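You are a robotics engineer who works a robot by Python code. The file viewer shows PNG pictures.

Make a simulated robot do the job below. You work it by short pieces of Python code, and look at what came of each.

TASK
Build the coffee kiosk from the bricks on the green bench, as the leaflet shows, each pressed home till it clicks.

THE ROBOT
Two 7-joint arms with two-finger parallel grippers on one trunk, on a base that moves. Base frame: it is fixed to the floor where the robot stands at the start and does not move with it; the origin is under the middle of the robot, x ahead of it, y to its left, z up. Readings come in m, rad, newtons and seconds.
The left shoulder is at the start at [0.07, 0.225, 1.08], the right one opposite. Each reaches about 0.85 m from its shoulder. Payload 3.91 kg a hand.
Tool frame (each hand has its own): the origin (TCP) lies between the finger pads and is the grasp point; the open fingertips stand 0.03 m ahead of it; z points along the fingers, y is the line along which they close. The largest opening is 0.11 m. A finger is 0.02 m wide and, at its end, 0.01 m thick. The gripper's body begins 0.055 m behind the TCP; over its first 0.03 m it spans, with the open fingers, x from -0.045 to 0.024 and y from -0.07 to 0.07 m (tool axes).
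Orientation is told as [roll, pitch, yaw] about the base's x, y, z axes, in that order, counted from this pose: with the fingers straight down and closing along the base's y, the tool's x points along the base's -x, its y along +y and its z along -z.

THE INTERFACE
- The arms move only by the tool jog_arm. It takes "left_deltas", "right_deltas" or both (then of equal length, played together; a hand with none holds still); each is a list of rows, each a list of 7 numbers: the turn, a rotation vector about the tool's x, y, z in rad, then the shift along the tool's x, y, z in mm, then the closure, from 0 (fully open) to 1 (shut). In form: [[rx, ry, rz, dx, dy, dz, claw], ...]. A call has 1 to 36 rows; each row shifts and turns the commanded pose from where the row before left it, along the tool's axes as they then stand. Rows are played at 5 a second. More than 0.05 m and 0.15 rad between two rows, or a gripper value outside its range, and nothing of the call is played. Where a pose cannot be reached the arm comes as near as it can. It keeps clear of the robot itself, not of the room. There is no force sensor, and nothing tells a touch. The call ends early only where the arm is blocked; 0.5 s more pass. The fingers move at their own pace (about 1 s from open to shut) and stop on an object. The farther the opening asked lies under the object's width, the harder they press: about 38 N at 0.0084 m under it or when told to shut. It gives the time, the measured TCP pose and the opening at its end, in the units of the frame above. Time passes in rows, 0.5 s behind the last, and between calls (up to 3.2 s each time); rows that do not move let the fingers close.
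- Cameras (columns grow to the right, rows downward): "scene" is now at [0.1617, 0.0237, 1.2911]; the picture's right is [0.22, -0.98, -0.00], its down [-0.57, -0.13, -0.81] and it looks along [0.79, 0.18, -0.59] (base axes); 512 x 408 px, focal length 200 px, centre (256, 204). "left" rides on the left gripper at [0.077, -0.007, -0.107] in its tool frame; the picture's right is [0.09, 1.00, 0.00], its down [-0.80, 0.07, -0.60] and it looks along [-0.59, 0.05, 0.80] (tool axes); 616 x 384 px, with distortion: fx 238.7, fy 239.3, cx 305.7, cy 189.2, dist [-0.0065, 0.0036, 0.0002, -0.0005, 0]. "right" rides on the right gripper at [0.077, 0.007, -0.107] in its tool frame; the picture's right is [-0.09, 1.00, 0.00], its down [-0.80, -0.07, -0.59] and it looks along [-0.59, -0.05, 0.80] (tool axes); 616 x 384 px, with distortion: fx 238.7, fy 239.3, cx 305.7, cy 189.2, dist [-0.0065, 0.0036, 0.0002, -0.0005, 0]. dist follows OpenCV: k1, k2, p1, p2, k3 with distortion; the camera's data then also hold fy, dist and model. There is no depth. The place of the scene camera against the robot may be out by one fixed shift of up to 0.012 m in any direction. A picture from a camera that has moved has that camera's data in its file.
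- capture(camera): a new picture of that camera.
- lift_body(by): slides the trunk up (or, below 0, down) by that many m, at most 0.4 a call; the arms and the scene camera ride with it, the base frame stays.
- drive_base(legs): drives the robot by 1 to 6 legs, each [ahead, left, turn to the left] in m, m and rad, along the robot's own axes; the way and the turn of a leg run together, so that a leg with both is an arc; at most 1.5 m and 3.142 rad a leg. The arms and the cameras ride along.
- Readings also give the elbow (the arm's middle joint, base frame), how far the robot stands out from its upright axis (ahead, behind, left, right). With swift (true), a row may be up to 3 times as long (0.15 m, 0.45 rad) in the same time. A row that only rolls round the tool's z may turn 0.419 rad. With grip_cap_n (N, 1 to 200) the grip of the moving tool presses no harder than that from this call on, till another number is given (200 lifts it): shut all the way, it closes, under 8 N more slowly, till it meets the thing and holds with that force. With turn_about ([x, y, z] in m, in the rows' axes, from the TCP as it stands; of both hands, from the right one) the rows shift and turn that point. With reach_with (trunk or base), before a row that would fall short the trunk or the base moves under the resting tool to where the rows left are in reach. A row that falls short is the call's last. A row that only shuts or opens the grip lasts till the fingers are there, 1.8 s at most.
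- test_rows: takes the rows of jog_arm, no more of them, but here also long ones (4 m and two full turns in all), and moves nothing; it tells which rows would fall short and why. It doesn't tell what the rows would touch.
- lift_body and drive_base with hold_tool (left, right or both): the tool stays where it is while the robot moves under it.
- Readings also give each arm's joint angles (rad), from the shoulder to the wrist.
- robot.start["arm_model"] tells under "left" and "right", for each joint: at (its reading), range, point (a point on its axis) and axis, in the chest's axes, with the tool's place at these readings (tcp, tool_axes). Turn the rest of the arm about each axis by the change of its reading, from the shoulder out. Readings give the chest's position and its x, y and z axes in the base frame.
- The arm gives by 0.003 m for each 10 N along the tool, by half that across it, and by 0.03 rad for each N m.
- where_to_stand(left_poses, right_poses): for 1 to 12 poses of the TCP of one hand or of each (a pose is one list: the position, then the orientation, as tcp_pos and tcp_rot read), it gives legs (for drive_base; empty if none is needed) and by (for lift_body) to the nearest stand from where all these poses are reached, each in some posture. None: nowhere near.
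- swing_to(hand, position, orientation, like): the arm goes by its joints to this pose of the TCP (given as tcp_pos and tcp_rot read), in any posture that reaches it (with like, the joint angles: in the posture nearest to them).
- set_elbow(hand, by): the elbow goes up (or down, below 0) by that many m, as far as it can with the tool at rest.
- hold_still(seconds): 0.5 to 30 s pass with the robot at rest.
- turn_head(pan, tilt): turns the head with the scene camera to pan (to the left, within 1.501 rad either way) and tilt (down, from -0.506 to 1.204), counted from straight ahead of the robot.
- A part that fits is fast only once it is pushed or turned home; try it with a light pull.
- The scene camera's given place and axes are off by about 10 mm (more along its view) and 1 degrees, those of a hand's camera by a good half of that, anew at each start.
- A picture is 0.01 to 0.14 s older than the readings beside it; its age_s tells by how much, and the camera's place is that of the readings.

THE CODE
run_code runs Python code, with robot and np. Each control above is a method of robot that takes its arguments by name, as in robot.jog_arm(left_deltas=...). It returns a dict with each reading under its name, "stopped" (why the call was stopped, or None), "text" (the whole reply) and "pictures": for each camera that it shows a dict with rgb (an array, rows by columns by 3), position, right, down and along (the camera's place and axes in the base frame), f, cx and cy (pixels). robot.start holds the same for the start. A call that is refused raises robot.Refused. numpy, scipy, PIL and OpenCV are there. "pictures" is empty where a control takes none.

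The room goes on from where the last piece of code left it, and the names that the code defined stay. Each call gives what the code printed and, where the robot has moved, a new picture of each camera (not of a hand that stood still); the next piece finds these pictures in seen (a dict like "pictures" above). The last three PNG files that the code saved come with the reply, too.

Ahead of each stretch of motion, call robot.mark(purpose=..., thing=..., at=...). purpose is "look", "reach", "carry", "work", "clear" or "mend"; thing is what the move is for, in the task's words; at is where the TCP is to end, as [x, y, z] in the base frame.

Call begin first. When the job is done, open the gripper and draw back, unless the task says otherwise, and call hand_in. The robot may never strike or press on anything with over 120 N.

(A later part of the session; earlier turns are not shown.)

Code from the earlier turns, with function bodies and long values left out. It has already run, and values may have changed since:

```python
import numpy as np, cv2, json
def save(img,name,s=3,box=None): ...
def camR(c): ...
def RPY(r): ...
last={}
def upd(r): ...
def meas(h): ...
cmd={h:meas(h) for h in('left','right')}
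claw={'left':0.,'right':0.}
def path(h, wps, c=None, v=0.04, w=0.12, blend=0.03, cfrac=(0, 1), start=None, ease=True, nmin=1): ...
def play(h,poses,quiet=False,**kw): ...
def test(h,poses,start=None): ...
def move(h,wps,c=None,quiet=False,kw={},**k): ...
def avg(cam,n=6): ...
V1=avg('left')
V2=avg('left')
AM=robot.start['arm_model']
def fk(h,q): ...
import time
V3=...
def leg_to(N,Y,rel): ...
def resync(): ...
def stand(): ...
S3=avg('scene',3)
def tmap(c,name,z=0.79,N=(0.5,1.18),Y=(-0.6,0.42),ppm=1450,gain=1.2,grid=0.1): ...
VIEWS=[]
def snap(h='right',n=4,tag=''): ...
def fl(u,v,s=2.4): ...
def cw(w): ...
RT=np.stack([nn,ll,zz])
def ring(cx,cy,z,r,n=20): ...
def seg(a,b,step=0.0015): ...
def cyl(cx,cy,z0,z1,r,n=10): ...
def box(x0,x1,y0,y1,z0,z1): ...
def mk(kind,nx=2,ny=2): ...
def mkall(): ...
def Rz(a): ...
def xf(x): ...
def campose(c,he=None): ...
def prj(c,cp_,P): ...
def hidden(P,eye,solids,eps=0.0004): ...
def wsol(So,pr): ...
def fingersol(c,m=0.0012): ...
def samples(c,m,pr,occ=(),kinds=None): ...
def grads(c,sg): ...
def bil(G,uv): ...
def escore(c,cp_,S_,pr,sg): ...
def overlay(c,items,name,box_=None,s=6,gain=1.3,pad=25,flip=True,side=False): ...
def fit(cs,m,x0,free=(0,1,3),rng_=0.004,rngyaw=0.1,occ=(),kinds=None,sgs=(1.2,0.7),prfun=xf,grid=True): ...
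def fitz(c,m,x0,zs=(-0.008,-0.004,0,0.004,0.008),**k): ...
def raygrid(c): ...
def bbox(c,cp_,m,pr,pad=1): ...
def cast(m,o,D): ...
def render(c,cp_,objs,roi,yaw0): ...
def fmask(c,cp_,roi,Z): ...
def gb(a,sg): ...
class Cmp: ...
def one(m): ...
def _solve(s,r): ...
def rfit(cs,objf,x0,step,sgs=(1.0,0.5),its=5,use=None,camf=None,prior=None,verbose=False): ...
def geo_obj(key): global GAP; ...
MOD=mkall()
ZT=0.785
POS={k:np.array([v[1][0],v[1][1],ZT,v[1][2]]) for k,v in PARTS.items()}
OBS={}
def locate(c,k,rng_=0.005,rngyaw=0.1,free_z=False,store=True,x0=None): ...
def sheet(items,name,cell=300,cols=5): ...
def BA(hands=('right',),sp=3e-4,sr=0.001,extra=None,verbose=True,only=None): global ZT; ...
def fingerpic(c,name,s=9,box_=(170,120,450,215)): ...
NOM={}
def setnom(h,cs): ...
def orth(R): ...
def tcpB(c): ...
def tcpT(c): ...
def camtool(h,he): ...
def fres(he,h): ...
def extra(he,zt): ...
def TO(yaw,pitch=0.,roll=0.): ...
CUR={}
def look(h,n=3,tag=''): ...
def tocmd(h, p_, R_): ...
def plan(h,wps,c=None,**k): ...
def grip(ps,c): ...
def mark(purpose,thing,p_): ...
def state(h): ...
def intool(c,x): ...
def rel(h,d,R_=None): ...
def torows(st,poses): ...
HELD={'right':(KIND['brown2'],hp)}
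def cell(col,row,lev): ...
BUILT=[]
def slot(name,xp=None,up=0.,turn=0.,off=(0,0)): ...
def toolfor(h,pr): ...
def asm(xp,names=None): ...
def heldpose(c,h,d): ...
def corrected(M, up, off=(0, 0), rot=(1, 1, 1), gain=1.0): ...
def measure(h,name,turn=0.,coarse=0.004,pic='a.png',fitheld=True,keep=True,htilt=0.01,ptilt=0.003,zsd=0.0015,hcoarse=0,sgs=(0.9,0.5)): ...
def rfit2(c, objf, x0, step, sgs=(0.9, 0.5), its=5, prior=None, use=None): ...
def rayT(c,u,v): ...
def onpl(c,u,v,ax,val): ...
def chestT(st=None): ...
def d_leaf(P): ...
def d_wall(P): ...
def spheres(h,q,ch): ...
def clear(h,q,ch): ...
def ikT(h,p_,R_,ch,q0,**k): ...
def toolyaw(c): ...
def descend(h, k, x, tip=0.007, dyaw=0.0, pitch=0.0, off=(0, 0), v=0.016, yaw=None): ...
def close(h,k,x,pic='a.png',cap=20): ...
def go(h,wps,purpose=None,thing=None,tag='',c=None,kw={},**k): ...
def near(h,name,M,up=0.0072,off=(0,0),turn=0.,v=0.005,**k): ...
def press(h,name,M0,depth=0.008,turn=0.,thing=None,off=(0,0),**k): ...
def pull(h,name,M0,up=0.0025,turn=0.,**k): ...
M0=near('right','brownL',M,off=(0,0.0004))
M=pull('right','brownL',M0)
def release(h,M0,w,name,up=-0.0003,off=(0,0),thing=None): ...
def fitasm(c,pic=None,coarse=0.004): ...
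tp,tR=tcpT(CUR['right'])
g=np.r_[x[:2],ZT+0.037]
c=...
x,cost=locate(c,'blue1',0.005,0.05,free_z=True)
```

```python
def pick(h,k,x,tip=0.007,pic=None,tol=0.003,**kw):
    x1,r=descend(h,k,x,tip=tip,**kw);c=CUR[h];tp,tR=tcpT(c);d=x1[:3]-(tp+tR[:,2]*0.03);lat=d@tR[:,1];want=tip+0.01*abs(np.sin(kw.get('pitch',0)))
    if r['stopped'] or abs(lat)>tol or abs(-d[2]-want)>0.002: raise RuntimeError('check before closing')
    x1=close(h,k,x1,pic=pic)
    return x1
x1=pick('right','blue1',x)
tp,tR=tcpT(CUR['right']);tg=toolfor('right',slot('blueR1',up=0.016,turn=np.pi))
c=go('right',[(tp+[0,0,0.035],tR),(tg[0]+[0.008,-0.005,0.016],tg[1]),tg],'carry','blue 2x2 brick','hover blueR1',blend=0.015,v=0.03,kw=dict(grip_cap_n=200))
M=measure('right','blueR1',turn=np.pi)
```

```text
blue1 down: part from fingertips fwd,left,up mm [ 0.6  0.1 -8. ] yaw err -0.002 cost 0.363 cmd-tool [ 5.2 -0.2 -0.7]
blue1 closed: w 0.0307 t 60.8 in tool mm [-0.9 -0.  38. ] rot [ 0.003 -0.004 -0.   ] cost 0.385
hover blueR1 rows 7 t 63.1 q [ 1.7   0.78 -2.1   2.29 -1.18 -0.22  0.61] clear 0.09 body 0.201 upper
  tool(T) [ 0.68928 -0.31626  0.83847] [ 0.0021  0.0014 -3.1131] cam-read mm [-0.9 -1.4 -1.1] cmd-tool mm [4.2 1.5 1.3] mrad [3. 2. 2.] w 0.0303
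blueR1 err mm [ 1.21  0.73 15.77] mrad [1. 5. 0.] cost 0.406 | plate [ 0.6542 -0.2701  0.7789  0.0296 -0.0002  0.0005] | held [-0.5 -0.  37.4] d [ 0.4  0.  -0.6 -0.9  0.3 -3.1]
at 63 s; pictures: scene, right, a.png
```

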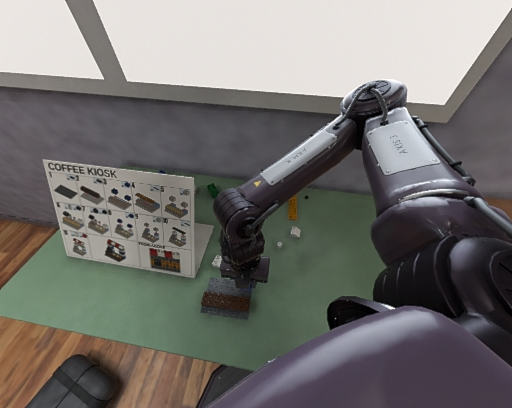

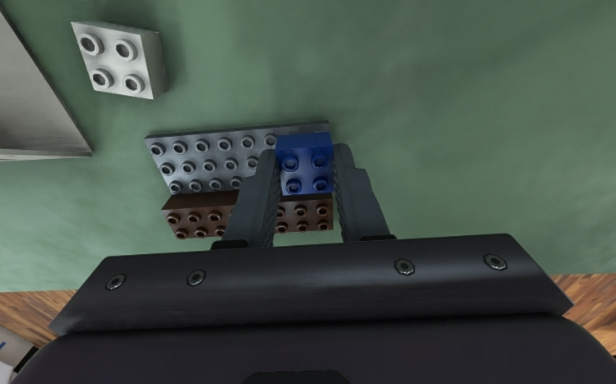

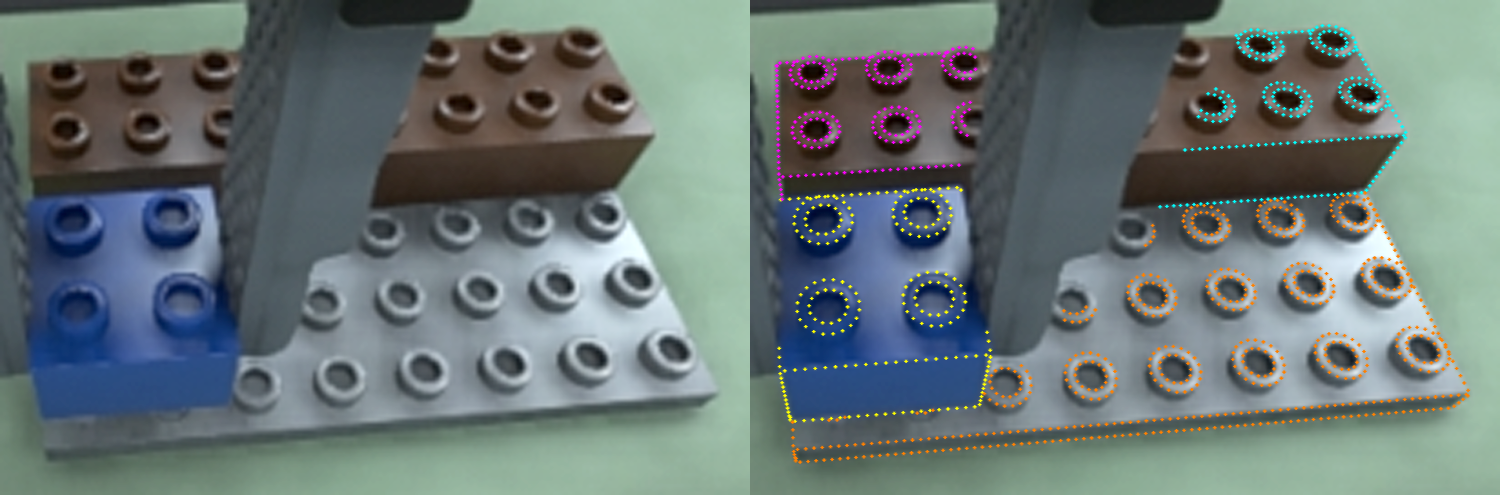

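```python
def seat(h,name,M,thing,turn=0.,depth=0.0065,off=(0,0),tol=0.0013,dopull=True,**k):
    global M0
    M0=near(h,name,M,turn=turn,off=off,pic=None,**k)
    if np.linalg.norm(M0['e'][:2])>tol or abs(M0['er'][2])>0.02: raise RuntimeError('not aligned')
    M=press(h,name,M0,depth=depth,turn=turn,thing=thing,pic='a.png',**k)
    if M['e'][2]>0.0009 or np.linalg.norm(M['e'][:2])>0.0009: raise RuntimeError('not home')
    if dopull: M=pull(h,name,M0,turn=turn,pic='b.png',**k)
    return M
M=seat('right','blueR1',M,'blue 2x2 brick',turn=np.pi)
```

```text
blueR1 err mm [ 0.31 -0.93  7.45] mrad [ 1.  8. -0.] cost 0.405 | plate [ 0.6544 -0.269   0.7797  0.0302  0.0003  0.0006] | held [-0.5 -0.  37.3] d [ 0.   0.  -0.1 -0.3  0.2 -2.5]
blueR1 err mm [-0.32  0.09 -0.36] mrad [-1.  2. -1.] cost 0.411 | plate [ 0.6541 -0.2706  0.7794  0.0325 -0.001   0.0006] | held [-0.5 -0.  37.4] d [ 0.1  0.   0.1 -0.9  0.3 -0.6]
  pressing with about 20 N
blueR1 err mm [-0.33  0.05 -0.42] mrad [ 1. -0. -1.] cost 0.427 | plate [ 0.6548 -0.2711  0.782   0.0353  0.0004 -0.0006] | held [-0.4 -0.  37.3] d [ 0.  -0.  -0.  -0.8  0.2 -0.7]
  hand rose mm 3.4 2.4
at 67 s; pictures: scene, right, a.png, b.png
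```

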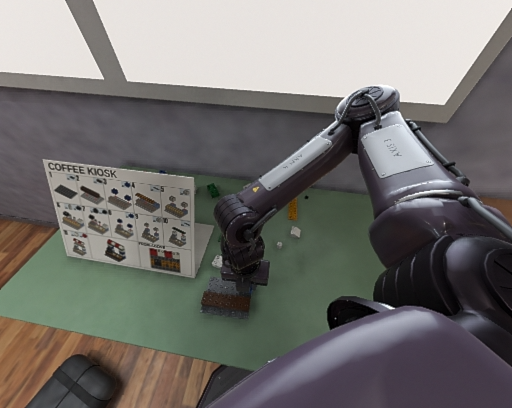

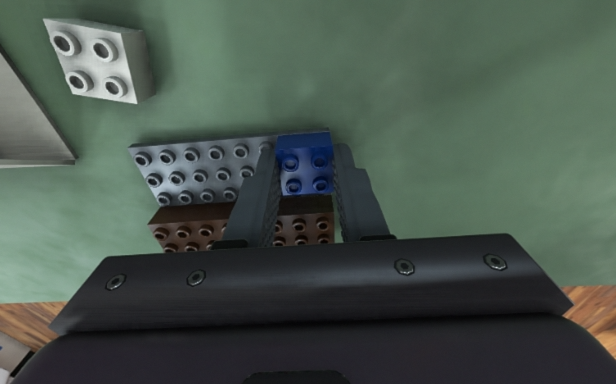

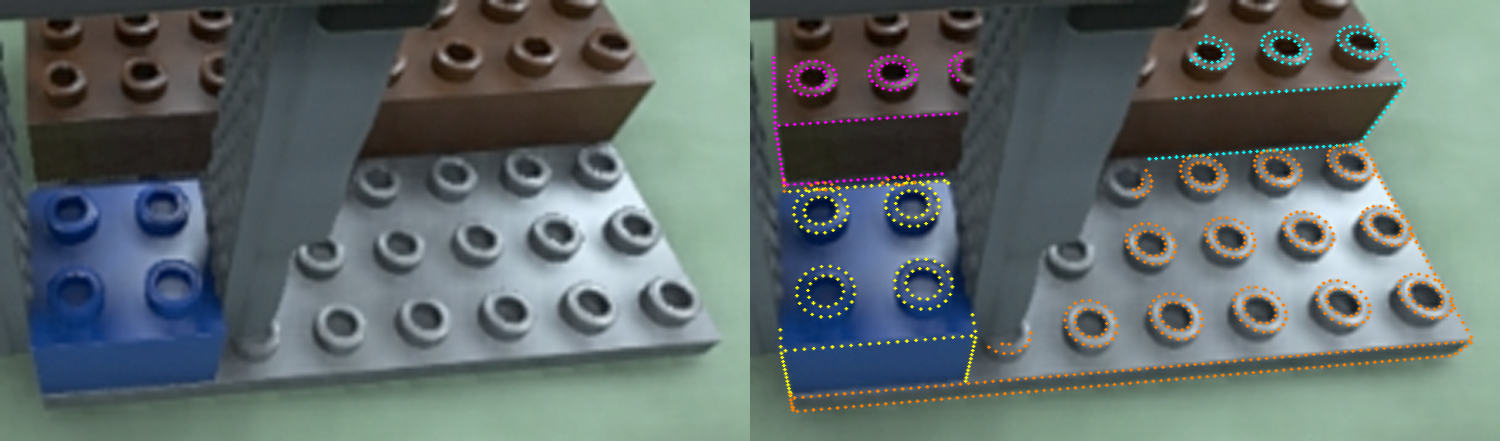

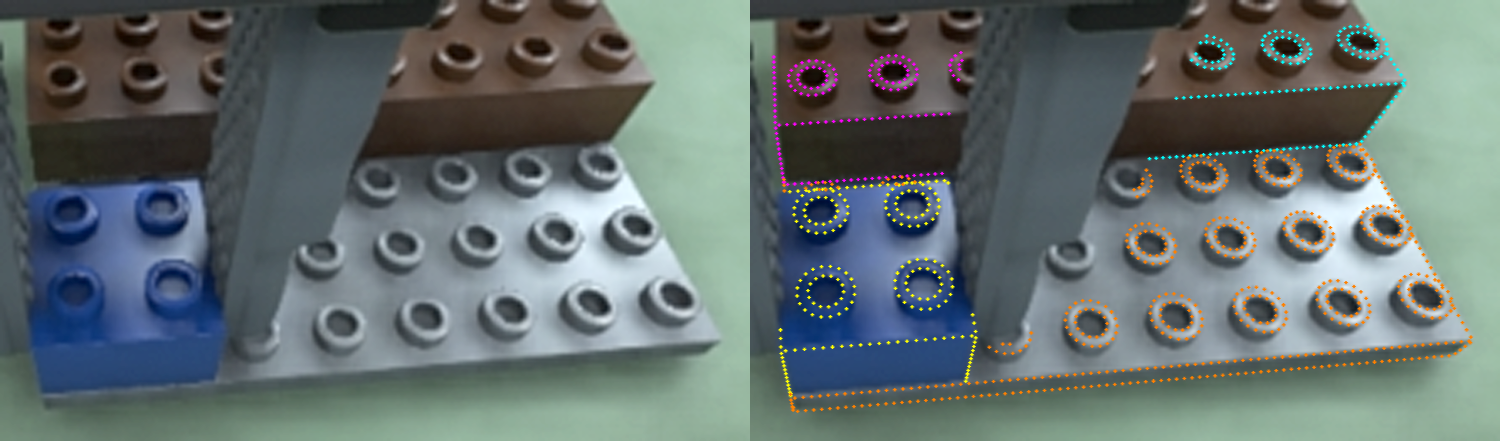

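```python
def swivel(h,p_,R_,ch,q0,n=10,stepq=0.12,marg=0.12):
    q,e=ikT(h,p_,R_,ch,q0,it=80,marg=marg)
    if e>1e-3: return []
    out=[q];lo,hi=AM[h]['range'].T
    for sg in(1,-1):
        qq=q.copy();prev=None
        for i in range(n):
            pp,RR,pts,axs=fk(h,qq);J=np.r_[np.cross(axs,pp-pts).T,axs.T];nv=np.linalg.svd(J)[2][-1]
            if prev is None: nv*=sg*np.sign(np.cross(axs[:3],pts[3]-pts[:3])[:,2]@nv[:3]+1e-9)
            elif nv@prev<0: nv=-nv
            prev=nv;q2=qq+nv*stepq*2
            if (q2<lo+marg).any() or (q2>hi-marg).any(): break
            qq,e=ikT(h,p_,R_,ch,q2,it=8,marg=marg)
            if e>1e-3: break
            out.append(qq)
    return out
def gpose(x,yaw,pitch=0.,tip=0.007):
    Rg=TO(yaw,pitch);return np.array([x[0],x[1],ZT+tip+0.01*abs(np.sin(pitch))])-Rg[:,2]*0.03,Rg
def seedq(h,yaw,st):
    q=np.array([1.6,0.8,-2.1,1.2,-0.9,0.0,0.]);q[6]=((2.2+(yaw-st[2]) if h=='left' else 2.2-(yaw-st[2]))+np.pi)%(2*np.pi)-np.pi;q[6]=np.clip(q[6],-2.8,2.8);return q
def bestgrasp(h,k,st,pitches=(0,),yaws=None,verbose=False):
    ch=chestT(st);x=POS[k];res=[]
    for yw in (yaws if yaws is not None else [x[3]+i*np.pi/2 for i in range(4)]):
        for pt in pitches:
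            qs=swivel(h,*gpose(x,yw,pt),ch,seedq(h,yw,st),n=5)
            if qs:
                cl=[clear(h,q,ch) for q in qs];i=int(np.argmax([min(c_[0],c_[2]) for c_ in cl]));res.append((min(cl[i][0],cl[i][2]),round((yw+np.pi)%(2*np.pi)-np.pi,2),pt,cl[i],qs[i].round(2)))
    res.sort(key=lambda a:-a[0]);return res
t0=time.time()
for st in [(0.40,-0.05,-0.6,1.30),(0.40,-0.05,-0.6,1.36),(0.43,-0.03,-0.35,1.33),(0.42,-0.02,-0.8,1.33)]:
    print('stand',st)
    for k in['k22','white2','white3','white4','cup2','blue3','blue4','blue2','rs2']:
        rs=bestgrasp('left',k,st,pitches=(0,) if POS[k][0]<1.05 else (0,-0.3));print('  ',k,[(float(a[0]),float(a[1]),a[2],a[3][1] if a[3][0]<a[3][2] else 'W'+a[3][3]) for a in rs[:3]],rs[0][4] if rs else '')
    ch=chestT(st)
    for h in('left','right'):
        print('  place',h,[(n,[round(float(ikT(h,slot(n)[0]+[0,0,dz],TO(yw),ch,seedq(h,yw,st),marg=0.1)[1]),3) for dz in(0.037,)]) for n,yw in[('blueL1',np.pi),('whiteR2',np.pi),('k22',np.pi),('cupR',np.pi/2),('orange',np.pi/2)]])
print(time.time()-t0)
```

```text
stand (0.4, -0.05, -0.6, 1.3)
   k22 [(0.046, -2.72, 0, 'wrist'), (0.028, -1.15, 0, 'body'), (0.025, 1.99, 0, 'body')] [ 1.08  1.05 -1.66  1.56 -1.05 -0.23 -0.08]
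   white2 [(0.039, 0.23, 0, 'Wwrist'), (0.037, 1.8, 0, 'Wbody'), (0.033, -1.34, 0, 'Wbody')] [ 1.4   0.82 -2.13  1.2  -0.89  0.13  2.85]
   white3 [(0.039, 1.24, 0, 'wrist'), (0.039, 2.81, 0, 'wrist'), (0.039, -1.9, 0, 'wrist')] [ 0.78  1.25 -1.36  1.65 -1.04 -0.27 -2.57]
   white4 [(0.033, 2.22, 0, 'wrist'), (0.015, -2.49, 0, 'body'), (-0.003, -0.92, 0, 'cam')] [ 1.06  1.41 -1.78  1.69 -0.87 -0.16 -1.66]
   cup2 [(0.036, 1.57, 0, 'wrist'), (0.036, -3.14, 0, 'wrist'), (0.036, -1.57, 0, 'wrist')] [ 1.57  1.66 -2.39  1.51 -0.76  0.04 -2.67]
   blue3 [(0.071, 2.07, 0, 'body'), (0.068, -1.07, 0, 'Wbody'), (0.047, -2.64, 0, 'Wcam')] [ 1.53  1.41 -2.36  1.37 -0.75  0.14 -2.02]
   blue4 [(0.063, 1.93, 0, 'Wbody'), (0.055, -1.21, 0, 'Wbody'), (0.028, -2.78, 0, 'Wcam')] [ 1.5   1.42 -2.41  1.2  -0.7   0.28 -2.26]
   blue2 [(0.007, -0.3, -0.3, 'Wbody'), (-0.019, -0.3, 0, 'Wbody'), (-0.028, 1.27, -0.3, 'Wbody')] [ 1.45  1.22 -2.3   1.28 -0.47  0.04  2.05]
   rs2 [(0.032, 0.16, -0.3, 'Wbody'), (-0.001, 0.16, 0, 'Wwrist'), (-0.013, -1.41, -0.3, 'Wbody')] [ 1.47  1.31 -2.34  1.32 -0.53 -0.06  2.43]
  place left [('blueL1', [0.0]), ('whiteR2', [0.0]), ('k22', [0.0]), ('cupR', [0.0]), ('orange', [0.0])]
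  place right [('blueL1', [0.0]), ('whiteR2', [0.0]), ('k22', [0.0]), ('cupR', [0.0]), ('orange', [0.0])]
stand (0.4, -0.05, -0.6, 1.36)
   k22 [(0.046, -2.72, 0, 'wrist'), (0.028, -1.15, 0, 'body'), (0.025, 1.99, 0, 'body')] [ 0.97  0.94 -1.68  1.39 -0.92 -0.23 -0.16]
   white2 [(0.043, 0.23, 0, 'Wwrist'), (0.037, 1.8, 0, 'Wbody'), (0.033, -1.34, 0, 'Wbody')] [ 1.25  0.7  -2.14  1.   -0.78  0.17  2.84]
   white3 [(0.039, 1.24, 0, 'wrist'), (0.039, 2.81, 0, 'wrist'), (0.039, -1.9, 0, 'wrist')] [ 0.68  1.13 -1.36  1.47 -0.91 -0.28 -2.67]
   white4 [(0.033, 2.22, 0, 'wrist'), (0.015, -2.49, 0, 'body'), (-0.003, -0.92, 0, 'cam')] [ 0.78  1.28 -1.61  1.51 -0.77 -0.16 -1.72]
   cup2 [(0.034, 1.57, 0, 'wrist'), (0.034, -3.14, 0, 'wrist'), (0.034, -1.57, 0, 'wrist')] [ 0.86  1.46 -1.9   1.36 -0.53  0.11 -2.57]
   blue3 [(0.071, 2.07, 0, 'body'), (0.068, -1.07, 0, 'Wbody'), (0.047, -2.64, 0, 'Wcam')] [ 1.29  1.23 -2.38  1.21 -0.51  0.22 -1.89]
   blue4 [(0.063, 1.93, 0, 'Wbody'), (0.055, -1.21, 0, 'Wbody'), (0.028, -2.78, 0, 'Wcam')] [ 1.22  1.23 -2.41  1.03 -0.43  0.38 -2.08]
   blue2 [(0.007, -0.3, -0.3, 'Wbody'), (-0.019, -0.3, 0, 'Wbody'), (-0.028, 1.27, -0.3, 'Wbody')] [ 1.23  1.07 -2.29  1.08 -0.31  0.1   2.13]
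   rs2 [(0.032, 0.16, -0.3, 'Wbody'), (0.005, 0.16, 0, 'Wbody'), (-0.013, -1.41, -0.3, 'Wbody')] [ 1.24  1.14 -2.33  1.13 -0.35  0.01  2.54]
  place left [('blueL1', [0.0]), ('whiteR2', [0.0]), ('k22', [0.0]), ('cupR', [0.0]), ('orange', [0.0])]
  place right [('blueL1', [0.0]), ('whiteR2', [0.0]), ('k22', [0.0]), ('cupR', [0.0]), ('orange', [0.0])]
stand (0.43, -0.03, -0.35, 1.33)
   k22 [(0.046, -2.72, 0, 'wrist'), (0.028, -1.15, 0, 'body'), (0.025, 1.99, 0, 'body')] [ 1.14  0.59 -1.76  1.32 -1.06 -0.24 -0.09]
   white2 [(0.042, 0.23, 0, 'Wwrist'), (0.037, 1.8, 0, 'Wbody'), (0.033, -1.34, 0, 'Wbody')] [ 1.3   0.34 -2.11  0.88 -0.92  0.17  2.82]
   white3 [(0.039, 1.24, 0, 'wrist'), (0.039, 2.81, 0, 'wrist'), (0.039, -1.9, 0, 'wrist')] [ 1.14  0.81 -1.8   1.48 -0.99 -0.24 -2.49]
   white4 [(0.034, 2.22, 0, 'body'), (0.015, -2.49, 0, 'body'), (-0.003, -0.92, 0, 'cam')] [ 1.14  0.98 -1.85  1.55 -0.93 -0.22 -1.62]
   cup2 [(0.041, -1.57, 0, 'wrist'), (0.04, 1.57, 0, 'wrist'), (0.04, -3.14, 0, 'wrist')] [ 0.73  1.29 -1.4   1.45 -0.91 -0.14  0.45]
   blue3 [(0.071, 2.07, 0, 'body'), (0.068, -1.07, 0, 'Wbody'), (0.047, -2.64, 0, 'Wcam')] [ 1.39  1.   -2.25  1.3  -0.74  0.1  -1.91]
   blue4 [(0.068, 0.36, 0, 'Wwrist'), (0.063, 1.93, 0, 'Wbody'), (0.055, -1.21, 0, 'Wbody')] [ 1.45  1.01 -2.43  1.18 -0.63  0.26  2.61]
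   blue2 [(0.007, -0.3, -0.3, 'Wbody'), (-0.019, -0.3, 0, 'Wbody'), (-0.028, 1.27, -0.3, 'Wbody')] [ 1.32  0.81 -2.18  1.14 -0.52  0.    2.07]
   rs2 [(0.032, 0.16, -0.3, 'Wbody'), (0.004, 0.16, 0, 'Wwrist'), (-0.013, -1.41, -0.3, 'Wbody')] [ 1.36  0.9  -2.24  1.21 -0.56 -0.1   2.5 ]
  place left [('blueL1', [0.0]), ('whiteR2', [0.012]), ('k22', [0.0]), ('cupR', [0.015]), ('orange', [0.0])]
  place right [('blueL1', [0.0]), ('whiteR2', [0.0]), ('k22', [0.0]), ('cupR', [0.0]), ('orange', [0.0])]
stand (0.42, -0.02, -0.8, 1.33)
   k22 [(0.046, -2.72, 0, 'wrist'), (0.028, -1.15, 0, 'body'), (0.025, 1.99, 0, 'body')] [ 1.27  1.18 -2.1   1.68 -0.78 -0.19  0.1 ]
   white2 [(0.037, 1.8, 0, 'Wbody'), (0.033, -1.34, 0, 'Wbody'), (-0.0, -2.91, 0, 'Wcam')] [ 1.49  0.98 -2.43  1.37 -0.66  0.12 -1.65]
   white3 [(0.039, 1.24, 0, 'wrist'), (0.039, 2.81, 0, 'wrist'), (0.039, -1.9, 0, 'wrist')] [ 0.96  1.41 -1.82  1.75 -0.74 -0.23 -2.42]
   white4 [(0.034, 2.22, 0, 'wrist'), (0.015, -2.49, 0, 'body'), (-0.003, -0.92, 0, 'cam')] [ 1.11  1.55 -2.08  1.77 -0.62 -0.17 -1.56]
   cup2 [(0.036, 1.57, 0, 'wrist'), (0.036, -3.14, 0, 'wrist'), (0.036, -1.57, 0, 'wrist')] [ 1.39  1.82 -2.45  1.58 -0.52  0.04 -2.59]
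   blue3 [(0.071, 2.07, 0, 'body'), (0.068, -1.07, 0, 'Wbody'), (0.047, -2.64, 0, 'Wcam')] [ 1.45  1.63 -2.45  1.47 -0.58  0.09 -1.95]
   blue4 [(0.063, 1.93, 0, 'Wbody'), (0.055, -1.21, 0, 'Wbody'), (0.028, -2.78, 0, 'Wcam')] [ 1.35  1.63 -2.45  1.31 -0.5   0.24 -2.16]
   blue2 [(0.007, -0.3, -0.3, 'Wbody'), (-0.019, -0.3, 0, 'Wbody'), (-0.028, 1.27, -0.3, 'Wbody')] [ 1.41  1.43 -2.43  1.39 -0.31 -0.02  2.13]
   rs2 [(-0.013, -1.41, -0.3, 'Wbody'), (-0.014, 1.73, 0, 'Wbody'), (-0.018, -1.41, 0, 'Wbody')] [ 1.23  1.43 -2.45  1.08 -0.12  0.58  1.04]
  place left [('blueL1', [0.0]), ('whiteR2', [0.0]), ('k22', [0.0]), ('cupR', [0.0]), ('orange', [0.0])]
  place right [('blueL1', [0.0]), ('whiteR2', [0.0]), ('k22', [0.0]), ('cupR', [0.0]), ('orange', [0.0])]
4.294346570968628
at 67 s; pictures: none, as the robot has not moved
```

```python
def planeimg(c,P):
    cp_=campose(c);uv=prj(c,cp_,P.reshape(-1,3)).astype(np.float32).reshape(*P.shape[:2],2);g=c['rgb'].astype(np.float32).mean(2)
    ok=(~hidden(P.reshape(-1,3),cp_[0],fingersol(c,0.004))).reshape(P.shape[:2])&(uv[...,0]>2)&(uv[...,0]<613)&(uv[...,1]>2)&(uv[...,1]<381)
    return cv2.remap(g,uv[...,0],uv[...,1],cv2.INTER_LINEAR),ok
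Yg,Zg=np.meshgrid(np.arange(0.15,-0.55,-0.002),np.arange(1.05,0.80,-0.002))
for a,b in[(0,1),(1,2),(0,2),(1,5)]:
    out=[]
    for Nw in np.arange(1.13,1.2,0.005):
        P=np.stack([np.full_like(Yg,Nw),Yg,Zg],-1);I=[];ok=True
        for i in(a,b):
            im,o=planeimg(VIEWS[i],P);ok=ok&o;I.append(im)
        m=ok.astype(np.float32);H_=[(gb(im*m,1.5)/(gb(m,1.5)+1e-6)-gb(im*m,7)/(gb(m,7)+1e-6))[cv2.erode(m,np.ones((9,9)))>0] for im in I]
        out.append(round(float(np.corrcoef(*H_)[0,1]),2))
    print(a,b,ok.sum(),out)
print(np.arange(1.13,1.2,0.005))
save(S3['rgb'],'a.png',5,(0,60,300,220))
```

```text
0 1 659 [0.92, 0.91, 0.93, 0.92, 0.92, 0.92, 0.91, 0.89, 0.83, 0.77, 0.71, 0.62, 0.48, 0.48, 0.44]
1 2 1960 [0.91, 0.92, 0.87, 0.85, 0.84, 0.81, 0.77, 0.64, 0.43, 0.41, 0.38, 0.31, 0.24, 0.16, 0.09]
0 2 508 [0.99, 0.98, 0.97, 0.96, 0.95, 0.94, 0.93, 0.91, 0.89, 0.85, 0.85, 0.77, 0.71, 0.57, 0.34]
1 5 175 [0.93, 0.94, 0.96, 0.95, 0.93, 0.93, 0.9, 0.88, 0.81, 0.25, 0.4, -0.1, -0.68, -0.99, -0.91]
[1.13  1.135 1.14  1.145 1.15  1.155 1.16  1.165 1.17  1.175 1.18  1.185 1.19  1.195 1.2  ]
at 67 s; pictures: a.png
```

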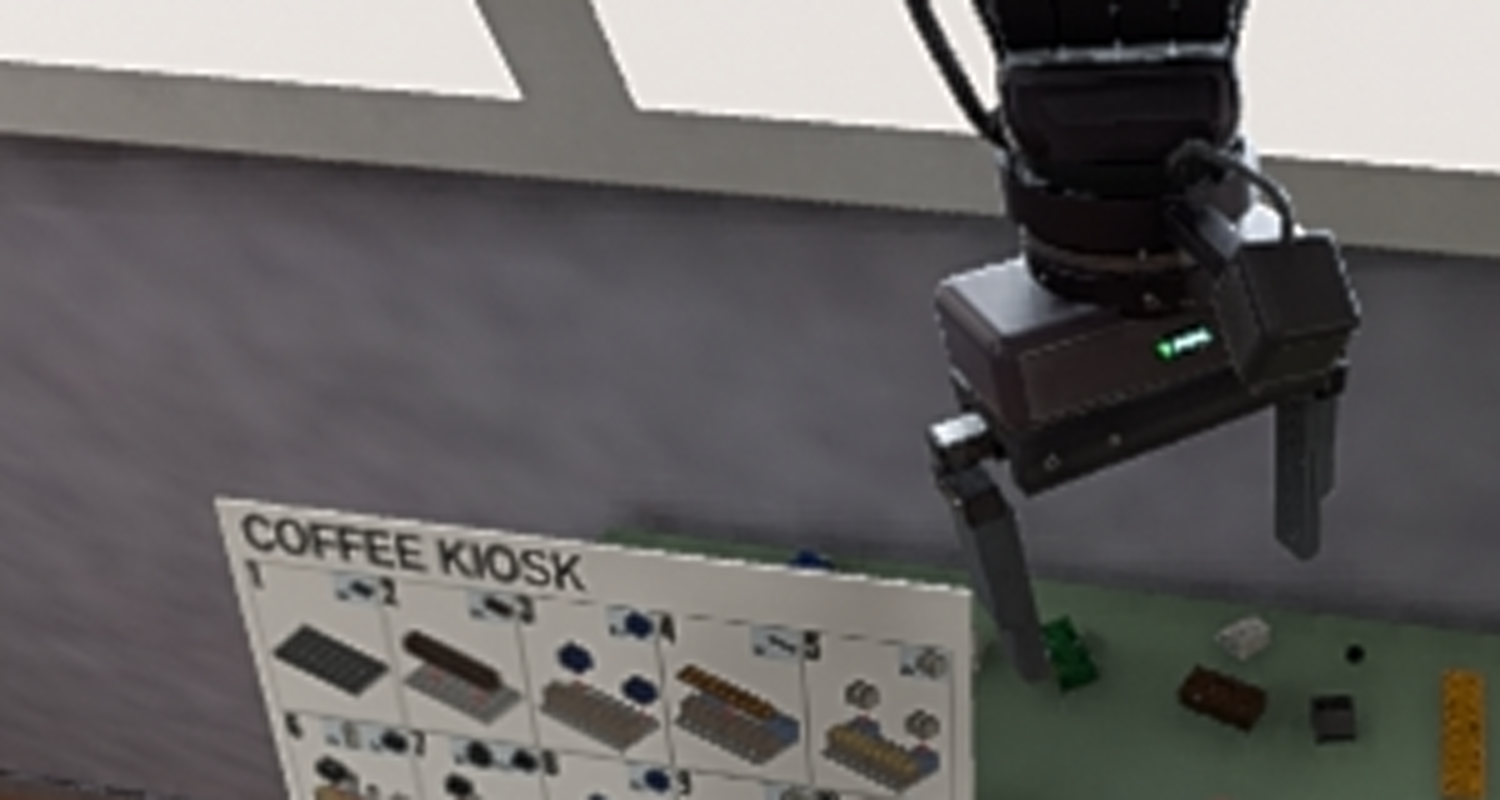

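```python
release('right',M0,0.05,'blueR1',thing='blue 2x2 brick')
tp,tR=tcpT(CUR['right']);POS['orange'][3]+=np.pi;x=POS['orange'].copy();print(x);g=np.r_[x[0]-0.004,x[1],ZT+0.031]
q,e=ikT('right',g,TO(x[3]),chestT(),last['right_joint angles'],marg=0.25);print(q,e,clear('right',q,chestT()))
c=go('right',[(tp+[0,0,0.055],tR),(g+[-0.025,0.005,0.058],TO(x[3])),(g+[0,0,0.04],TO(x[3]))],'reach','orange 2x8 plate','pre orange',blend=0.025)
x,cost=locate(c,'orange',0.005,0.02,free_z=True);print(x,cost);overlay(c,[(MOD['p28'],xf(x))],'a.png',side=True);
for k in['ks','ws1','cup1','rs1','lid2']: print(k,POS[k],locate(c,k,0.003,0.0,free_z=True))
```

```text
released blueR1 w 0.0502 t 68.0
[ 1.01782 -0.43389  0.77817  3.18596]
[ 1.77722  1.13946 -2.30595  1.42636 -1.03917  0.16022 -0.54594] 3.19983816464161e-05 (np.float64(0.256), 'wrist', np.float64(0.017), 'cam')
pre orange rows 12 t 71.5 q [ 1.82  1.21 -2.19  1.48 -1.18  0.12 -0.57] clear 0.247 body 0.019 cam
  tool(T) [ 1.01174 -0.43326  0.84712] [ 0.0002 -0.0003 -3.1037] cam-read mm [-0.3 -1.7 -3.3] cmd-tool mm [5.7 1.4 1.1] mrad [1. 4. 8.] w 0.0502
[ 1.01728 -0.43377  0.77826  3.18821] 0.326
ks [ 1.01105 -0.3333   0.77817  0.29405] (array([ 1.00908, -0.33334,  0.77895,  0.28257]), 0.31)
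ws1 [ 0.89574 -0.44935  0.77817  1.44933] (array([ 0.89802, -0.45289,  0.77574,  1.74276]), 0.18)
cup1 [ 0.83545 -0.39768  0.77817 -0.     ] (array([ 0.83245, -0.40068,  0.77817, -0.     ]), 9)
rs1 [ 0.90158 -0.27135  0.77817  2.82713] (array([ 0.89998, -0.27053,  0.77784,  2.82624]), 0.312)
lid2 [ 1.07561 -0.48767  0.77817 -0.     ] (array([ 1.0751 , -0.48777,  0.7779 , -0.     ]), 0.286)
at 72 s; pictures: scene, right, a.png
```

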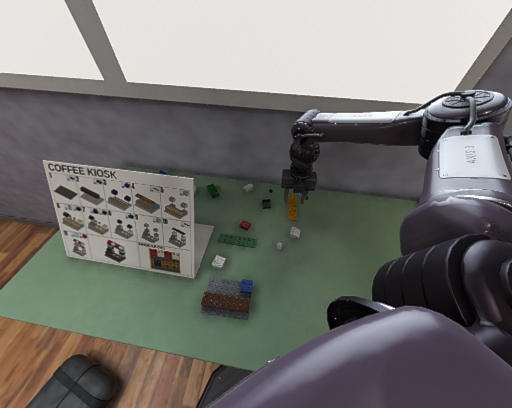

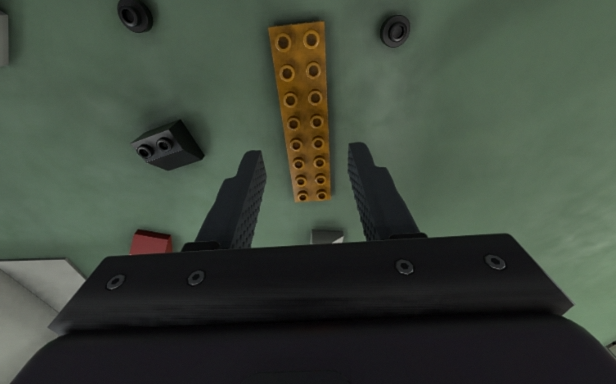

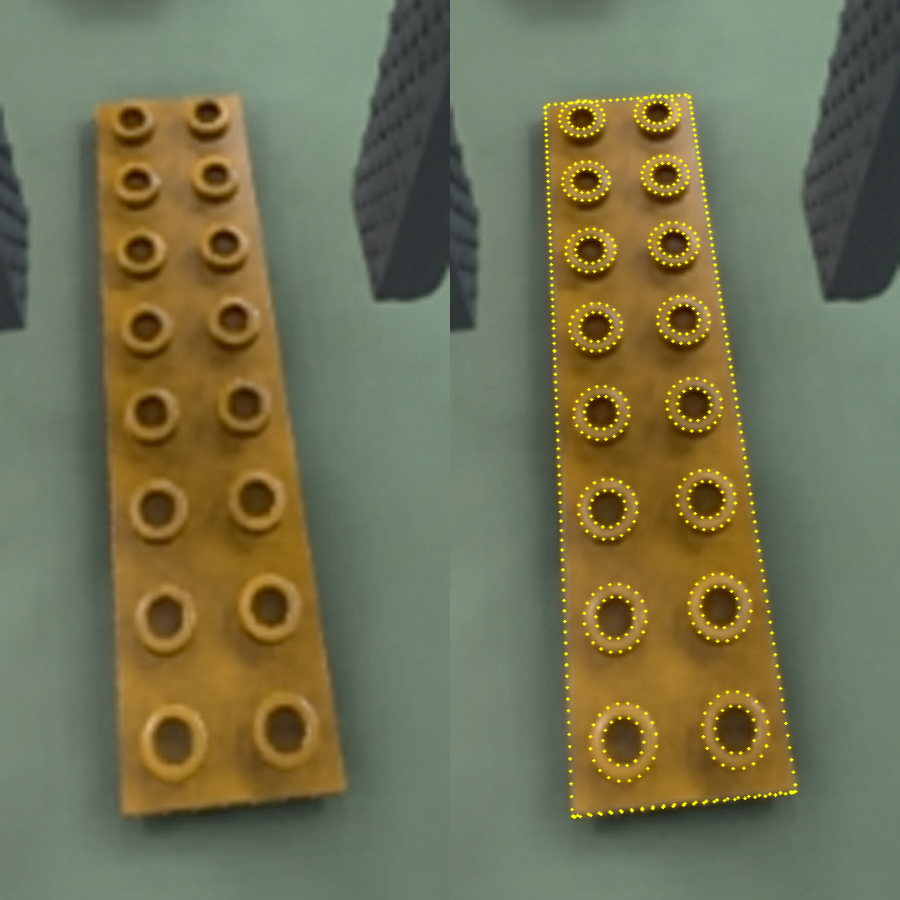

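```python
OBS.pop((c['id'],'ws1'),None);OBS.pop((c['id'],'cup1'),None)
x1,r=descend('right','orange',x,tip=0.0014,off=(0.001,0),v=0.013)
tp,tR=tcpT(CUR['right']);d=x1[:3]-(tp+tR[:,2]*0.03)
if -0.0022<d[2]<-0.0002 and abs(d@tR[:,1])<0.003: x1=close('right','orange',x1)
```

```text
orange down: part from fingertips fwd,left,up mm [-1.   0.2 -2.4] yaw err 0.0 cost 0.347 cmd-tool [ 4.5  1.5 -0.8]
at 73 s; pictures: scene, right
```

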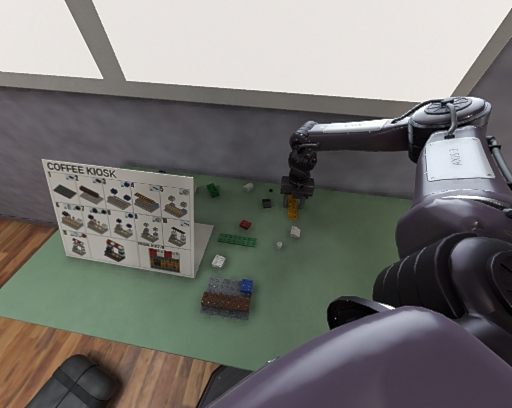

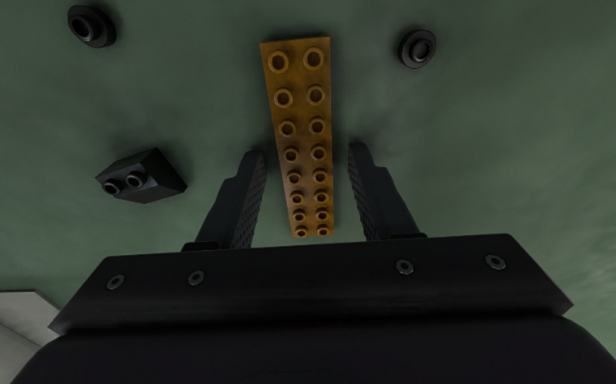

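```python
a=rel('right',[0,0,-0.0013]);r=play('right',[(*a,claw['right'])],quiet=True);c=look('right',tag='down2')
x1,cost=locate(c,'orange',0.002,0.0,free_z=True,x0=x1,store=False);print(intool(c,x1)[0]*1000)
x1=close('right','orange',x1)
```

```text
[ 0.49521 -0.10814 30.97752]
orange closed: w 0.0313 t 75.0 in tool mm [ 0.2  0.1 31.6] rot [-0.001  0.003  0.   ] cost 0.378
at 75 s; pictures: scene, right, a.png
```

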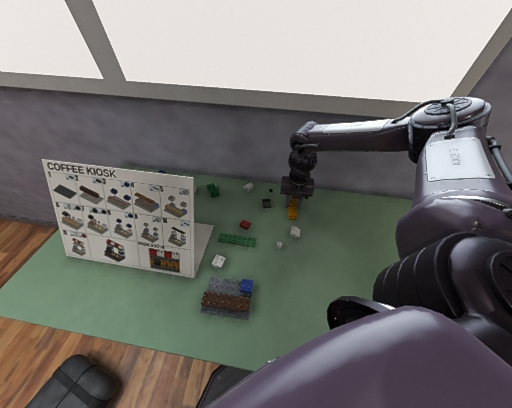

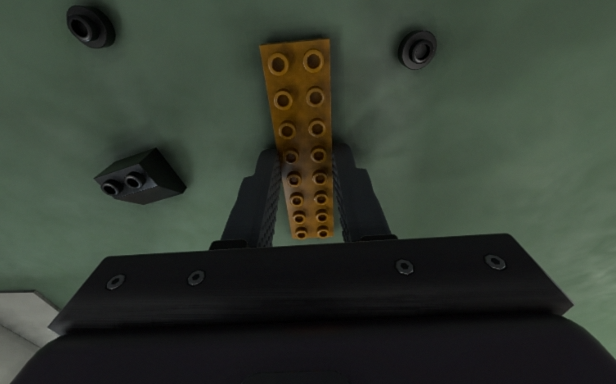

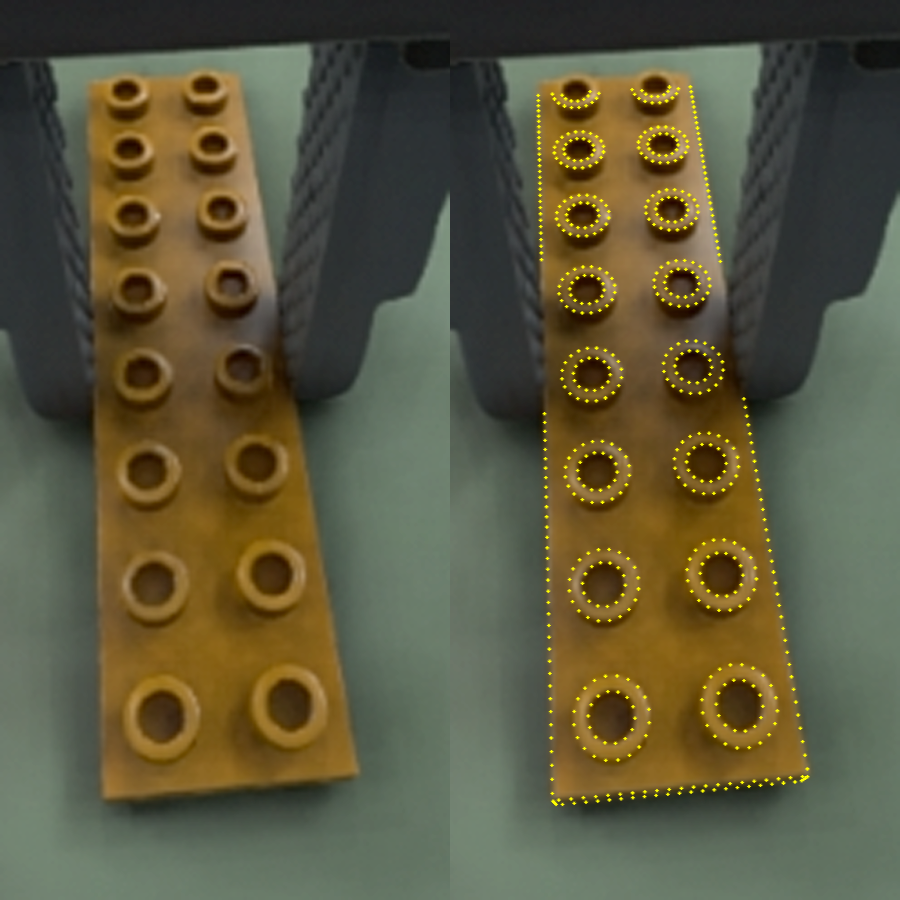

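```python
tp,tR=tcpT(CUR['right'])
c=go('right',[(tp+[0,0,0.05],tR),(np.array([0.80,-0.32,0.875]),TO(3.0))],'carry','orange 2x8 plate','carry orange',blend=0.02,kw=dict(grip_cap_n=200))
def ridecmd(before):
    # commanded poses ride with the robot: keep their offset from the measured ones
    for h in cmd:
        (p0,R0_),(c0,cR0)=before[h];p1,R1=meas(h);dR=Rz(last['robot x, y, heading'][2]-before['a']);cmd[h]=(p1+dR@(c0-p0),dR@cR0)
def before(): return dict({h:(meas(h),cmd[h]) for h in cmd},a=last['robot x, y, heading'][2])
mark('reach','blue 2x2 brick behind the leaflet',[0.79,-0.08,1.27])
b=before();r=upd(robot.lift_body(by=0.13));print(r['stopped'],last['chest position'])
lg=leg_to(0.40,-0.055,-0.6);print(lg)
r=upd(robot.drive_base(legs=[lg]));print(r['stopped']);print(r['text']);ridecmd(b);print(stand())
look('right',tag='at L');state('right');cl=avg('left',3);save(cl['rgb'][::-1,::-1],'a.png',2.4)
```

```text
carry orange rows 9 t 77.6 q [ 1.76  1.03 -2.    2.12 -1.3  -0.05  0.39] clear 0.084 body 0.209 upper
  tool(T) [ 0.79944 -0.32191  0.87392] [ 0.0065 -0.0021  3.0072] cam-read mm [-0.6 -1.1 -1.3] cmd-tool mm [ 4.8  3.5 -0.1] mrad [ 7. -1. -0.] w 0.0306
None [0.4843, -0.2566, 1.3284]
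[0.07953232742666799, 0.385702209142303, -1.3665]
None
time: 83.5
left_tcp_pos: [0.7657, 0.2149, 1.2753]
left_tcp_rot: [0.001, 0.333, -0.624]
left_gripper_width: 0.1101
left_joint angles: [2.822, 0.463, -2.398, 2.061, -1.405, 1.129, 2.206]
left_elbow: [0.6328, 0.3953, 1.5849]
right_tcp_pos: [0.7123, -0.2269, 1.0051]
right_tcp_rot: [0.005, -0.001, 2.014]
right_gripper_width: 0.0306
right_joint angles: [1.756, 1.035, -2.004, 2.117, -1.292, -0.059, 0.387]
right_elbow: [0.5153, -0.4211, 1.3529]
trunk travel left (down, up): [-0.824, 0.116]
robot x, y, heading: [0.3932, 0.0964, -0.227]
stands out: [0.456, 0.265, 0.422, 0.548]
chest position: [0.3955, 0.0931, 1.3294]
chest axes: [[0.9751, -0.2218, -0.0036], [0.2218, 0.9751, 0.0001], [0.0035, -0.0009, 1.0]]
head pan, tilt: [-0.602, 0.85]
cut short: leg 1
[ 0.40163 -0.05091 -0.5935   1.3294 ]
  tool(T) [ 0.58352 -0.46746  1.00429] [ 0.0072 -0.0004  1.6463] cam-read mm [-0.  -0.4 -0.8] cmd-tool mm [ 3.6 -2.8 -0.6] mrad [ 2. -7.  0.] w 0.0306
at 83 s; pictures: scene, right, left, a.png
```

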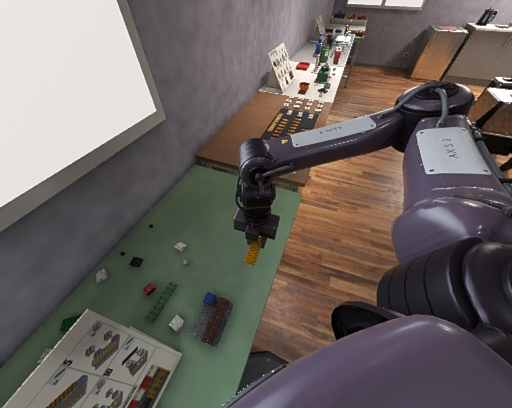

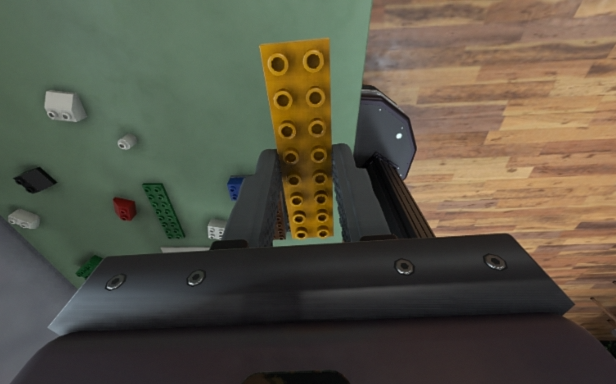

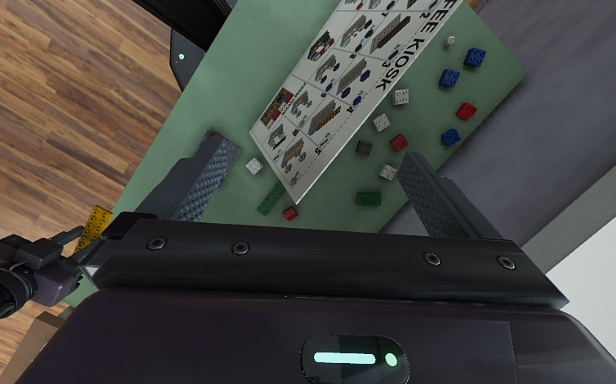

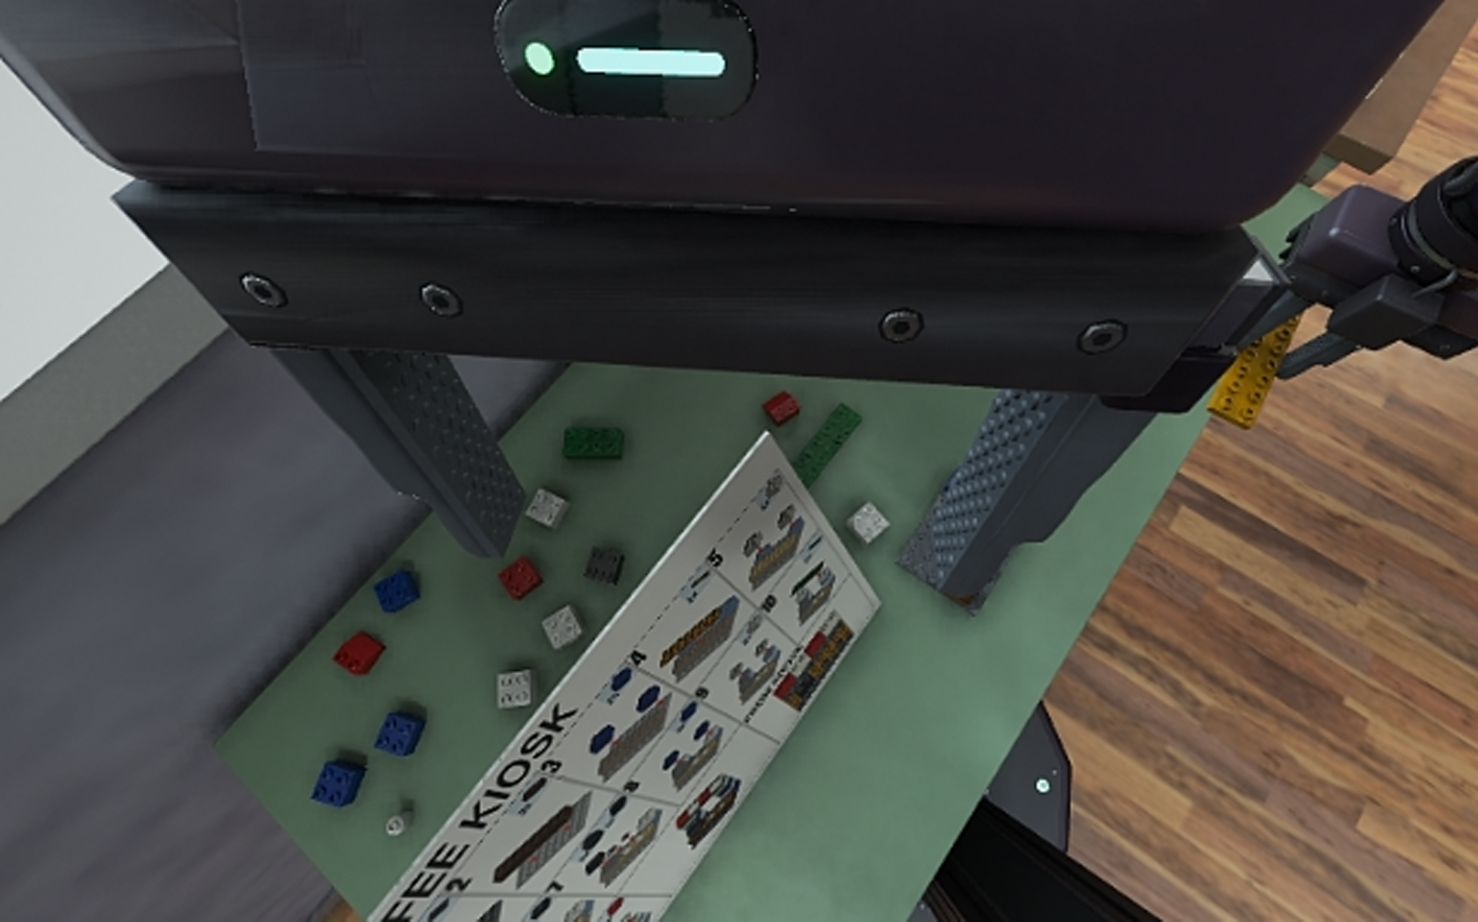

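```python
st_=dict(robot.start['pictures']['left']);st_['tp'],st_['tR']=np.array(robot.start['left_tcp_pos']),RPY(robot.start['left_tcp_rot']);st_['raw']=(st_['position'],orth(camR(st_)))
L0=look('left',4,'left first');LPAIRS=[st_,L0]
for cc,tp_,rt in[(V1,[0.6379,0.3065,1.0266],[0.005,-0.849,0.277]),(V2,[0.6087,0.2865,0.915],[0.006,-0.838,0.276]),(V3,[0.3392,0.2005,1.0254],[0.001,0.332,-0.4])]:
    LPAIRS.append(dict(tp=np.array(tp_),tR=RPY(rt),raw=(cc['position'],orth(camR(cc)))))
setnom('left',LPAIRS);print(NOM['left'])
print('right nominal over all views',np.mean([c['tR'].T@(c['raw'][0]-c['tp']) for c in VIEWS if c['h']=='right'],0),NOM['right'][0])
L0b=dict(L0);L0b['rgb']=V3['rgb'];fingerpic(L0b,'a.png',6,(190,120,440,200))
L0b['rgb']=st_['rgb'];fingerpic(L0b,'b.png',6,(190,120,440,200))
tmap(L0,'c.png',z=0.797,N=(0.85,1.16),Y=(-0.15,0.38),ppm=2800,grid=0.05);
def simq(h,ps,st=None,q0=None):
    ch=chestT(st);q=np.array(last[h+'_joint angles'] if q0 is None else q0,float);lo,hi=AM[h]['range'].T;out=[]
    for p_,R_,_ in ps:
        for _ in range(2):
            pp,RR,pts,axs=fk(h,q);nv=np.linalg.svd(np.r_[np.cross(axs,pp-pts).T,axs.T])[2][-1]
            push=np.maximum(0,lo+0.29-q)-np.maximum(0,q-hi+0.29);q=q+nv*np.clip(nv@push,-0.05,0.05)
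            q,e=ikT(h,RT@p_,RT@R_,ch,q,it=20,marg=0.01)
        out.append((q.copy(),e,clear(h,q,ch)))
    return out
def simshow(h,ps,every=False,**k):
    o=simq(h,ps,**k);i=int(np.argmin([a[2][0] for a in o]));j=int(np.argmin([a[2][2] for a in o]))
    print('sim rows',len(o),'max err',round(max(a[1] for a in o),4),'leaflet',o[i][2][:2],'row',i,'wall',o[j][2][2:],'row',j,'end q',o[-1][0].round(2))
    if every:
        for a in o: print(a[0].round(2),round(a[1],4),*a[2])
    return o
x=POS['blue3'];yw=x[3]-np.pi/2;g=np.r_[x[:2],ZT+0.037]
wp=[(np.array([0.93,0.1,1.15]),TO(yw,0.05)),(g+[0,-0.02,0.25],TO(yw)),(g+[0,0,0.04],TO(yw)),(g,TO(yw))]
ps=plan('left',wp,c=cw(0.05),blend=0.04);simshow('left',ps,True);test('left',ps);
```

```text
(array([ 0.07741, -0.00749, -0.10755]), array([[ 0.08703, -0.80096, -0.59235],
       [ 0.99621,  0.06974,  0.05207],
       [-0.00039, -0.59464,  0.80399]]))
right nominal over all views [ 0.07782  0.00715 -0.10719] [ 0.07854  0.00653 -0.1081 ]
sim rows 19 max err 0.067 leaflet (np.float64(0.07), 'body') row 14 wall (np.float64(0.013), 'body') row 10 end q [ 0.83  1.36 -1.59  1.25 -0.82  0.08  1.01]
[ 2.82  0.49 -2.45  2.08 -1.38  1.08  2.19] 0.0 0.259 body 0.242 body
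[ 2.83  0.61 -2.5   2.12 -1.39  0.95  2.14] 0.0002 0.243 body 0.224 body
[ 2.81  0.76 -2.54  2.14 -1.46  0.81  2.05] 0.0 0.226 body 0.205 body
[ 2.78  0.86 -2.56  2.15 -1.46  0.68  2.03] 0.0172 0.205 body 0.191 body
[ 2.71  0.95 -2.56  2.12 -1.46  0.55  1.97] 0.0373 0.18 body 0.163 body
[ 2.62  1.05 -2.56  2.05 -1.46  0.42  1.87] 0.0536 0.158 body 0.126 body
[ 2.55  1.17 -2.56  1.95 -1.46  0.3   1.71] 0.0633 0.137 body 0.087 body
[ 2.49  1.27 -2.56  1.85 -1.46  0.21  1.55] 0.067 0.121 body 0.058 body
[ 2.45  1.36 -2.56  1.74 -1.46  0.14  1.4 ] 0.0654 0.114 body 0.037 body
[ 2.43  1.43 -2.56  1.64 -1.46  0.1   1.25] 0.059 0.112 body 0.021 body
[ 2.42  1.5  -2.56  1.56 -1.46  0.06  1.12] 0.0473 0.11 body 0.013 body
[ 1.17  1.68 -1.29  1.65 -1.45  0.03  1.07] 0.0001 0.088 body 0.039 body
[ 1.1   1.66 -1.34  1.62 -1.33  0.03  1.06] 0.0 0.073 body 0.038 body
[ 1.04  1.63 -1.39  1.58 -1.21  0.03  1.05] 0.0 0.071 body 0.04 body
[ 0.98  1.58 -1.45  1.52 -1.1   0.03  1.04] 0.0 0.07 body 0.061 body
[ 0.93  1.52 -1.51  1.45 -1.    0.04  1.03] 0.0 0.077 body 0.068 body
[ 0.88  1.45 -1.55  1.36 -0.9   0.05  1.02] 0.0 0.074 body 0.068 body
[ 0.84  1.39 -1.58  1.29 -0.84  0.07  1.02] 0.0 0.072 body 0.068 body
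[ 0.83  1.36 -1.59  1.25 -0.82  0.08  1.01] 0.0 0.071 body 0.068 body
left hand would fall short: row 4, 5, 6, 7, 8, 9, 10, 11, 12 (row 4: joint 3, 5 at its end (1 is at the shoulder); short by 0.029 m and 0.035 rad; another posture of the arm reaches the last pose; with reach_with the robot looks for a place from which the rows are in reach)
at 83 s; pictures: scene, a.png, b.png, c.png
```

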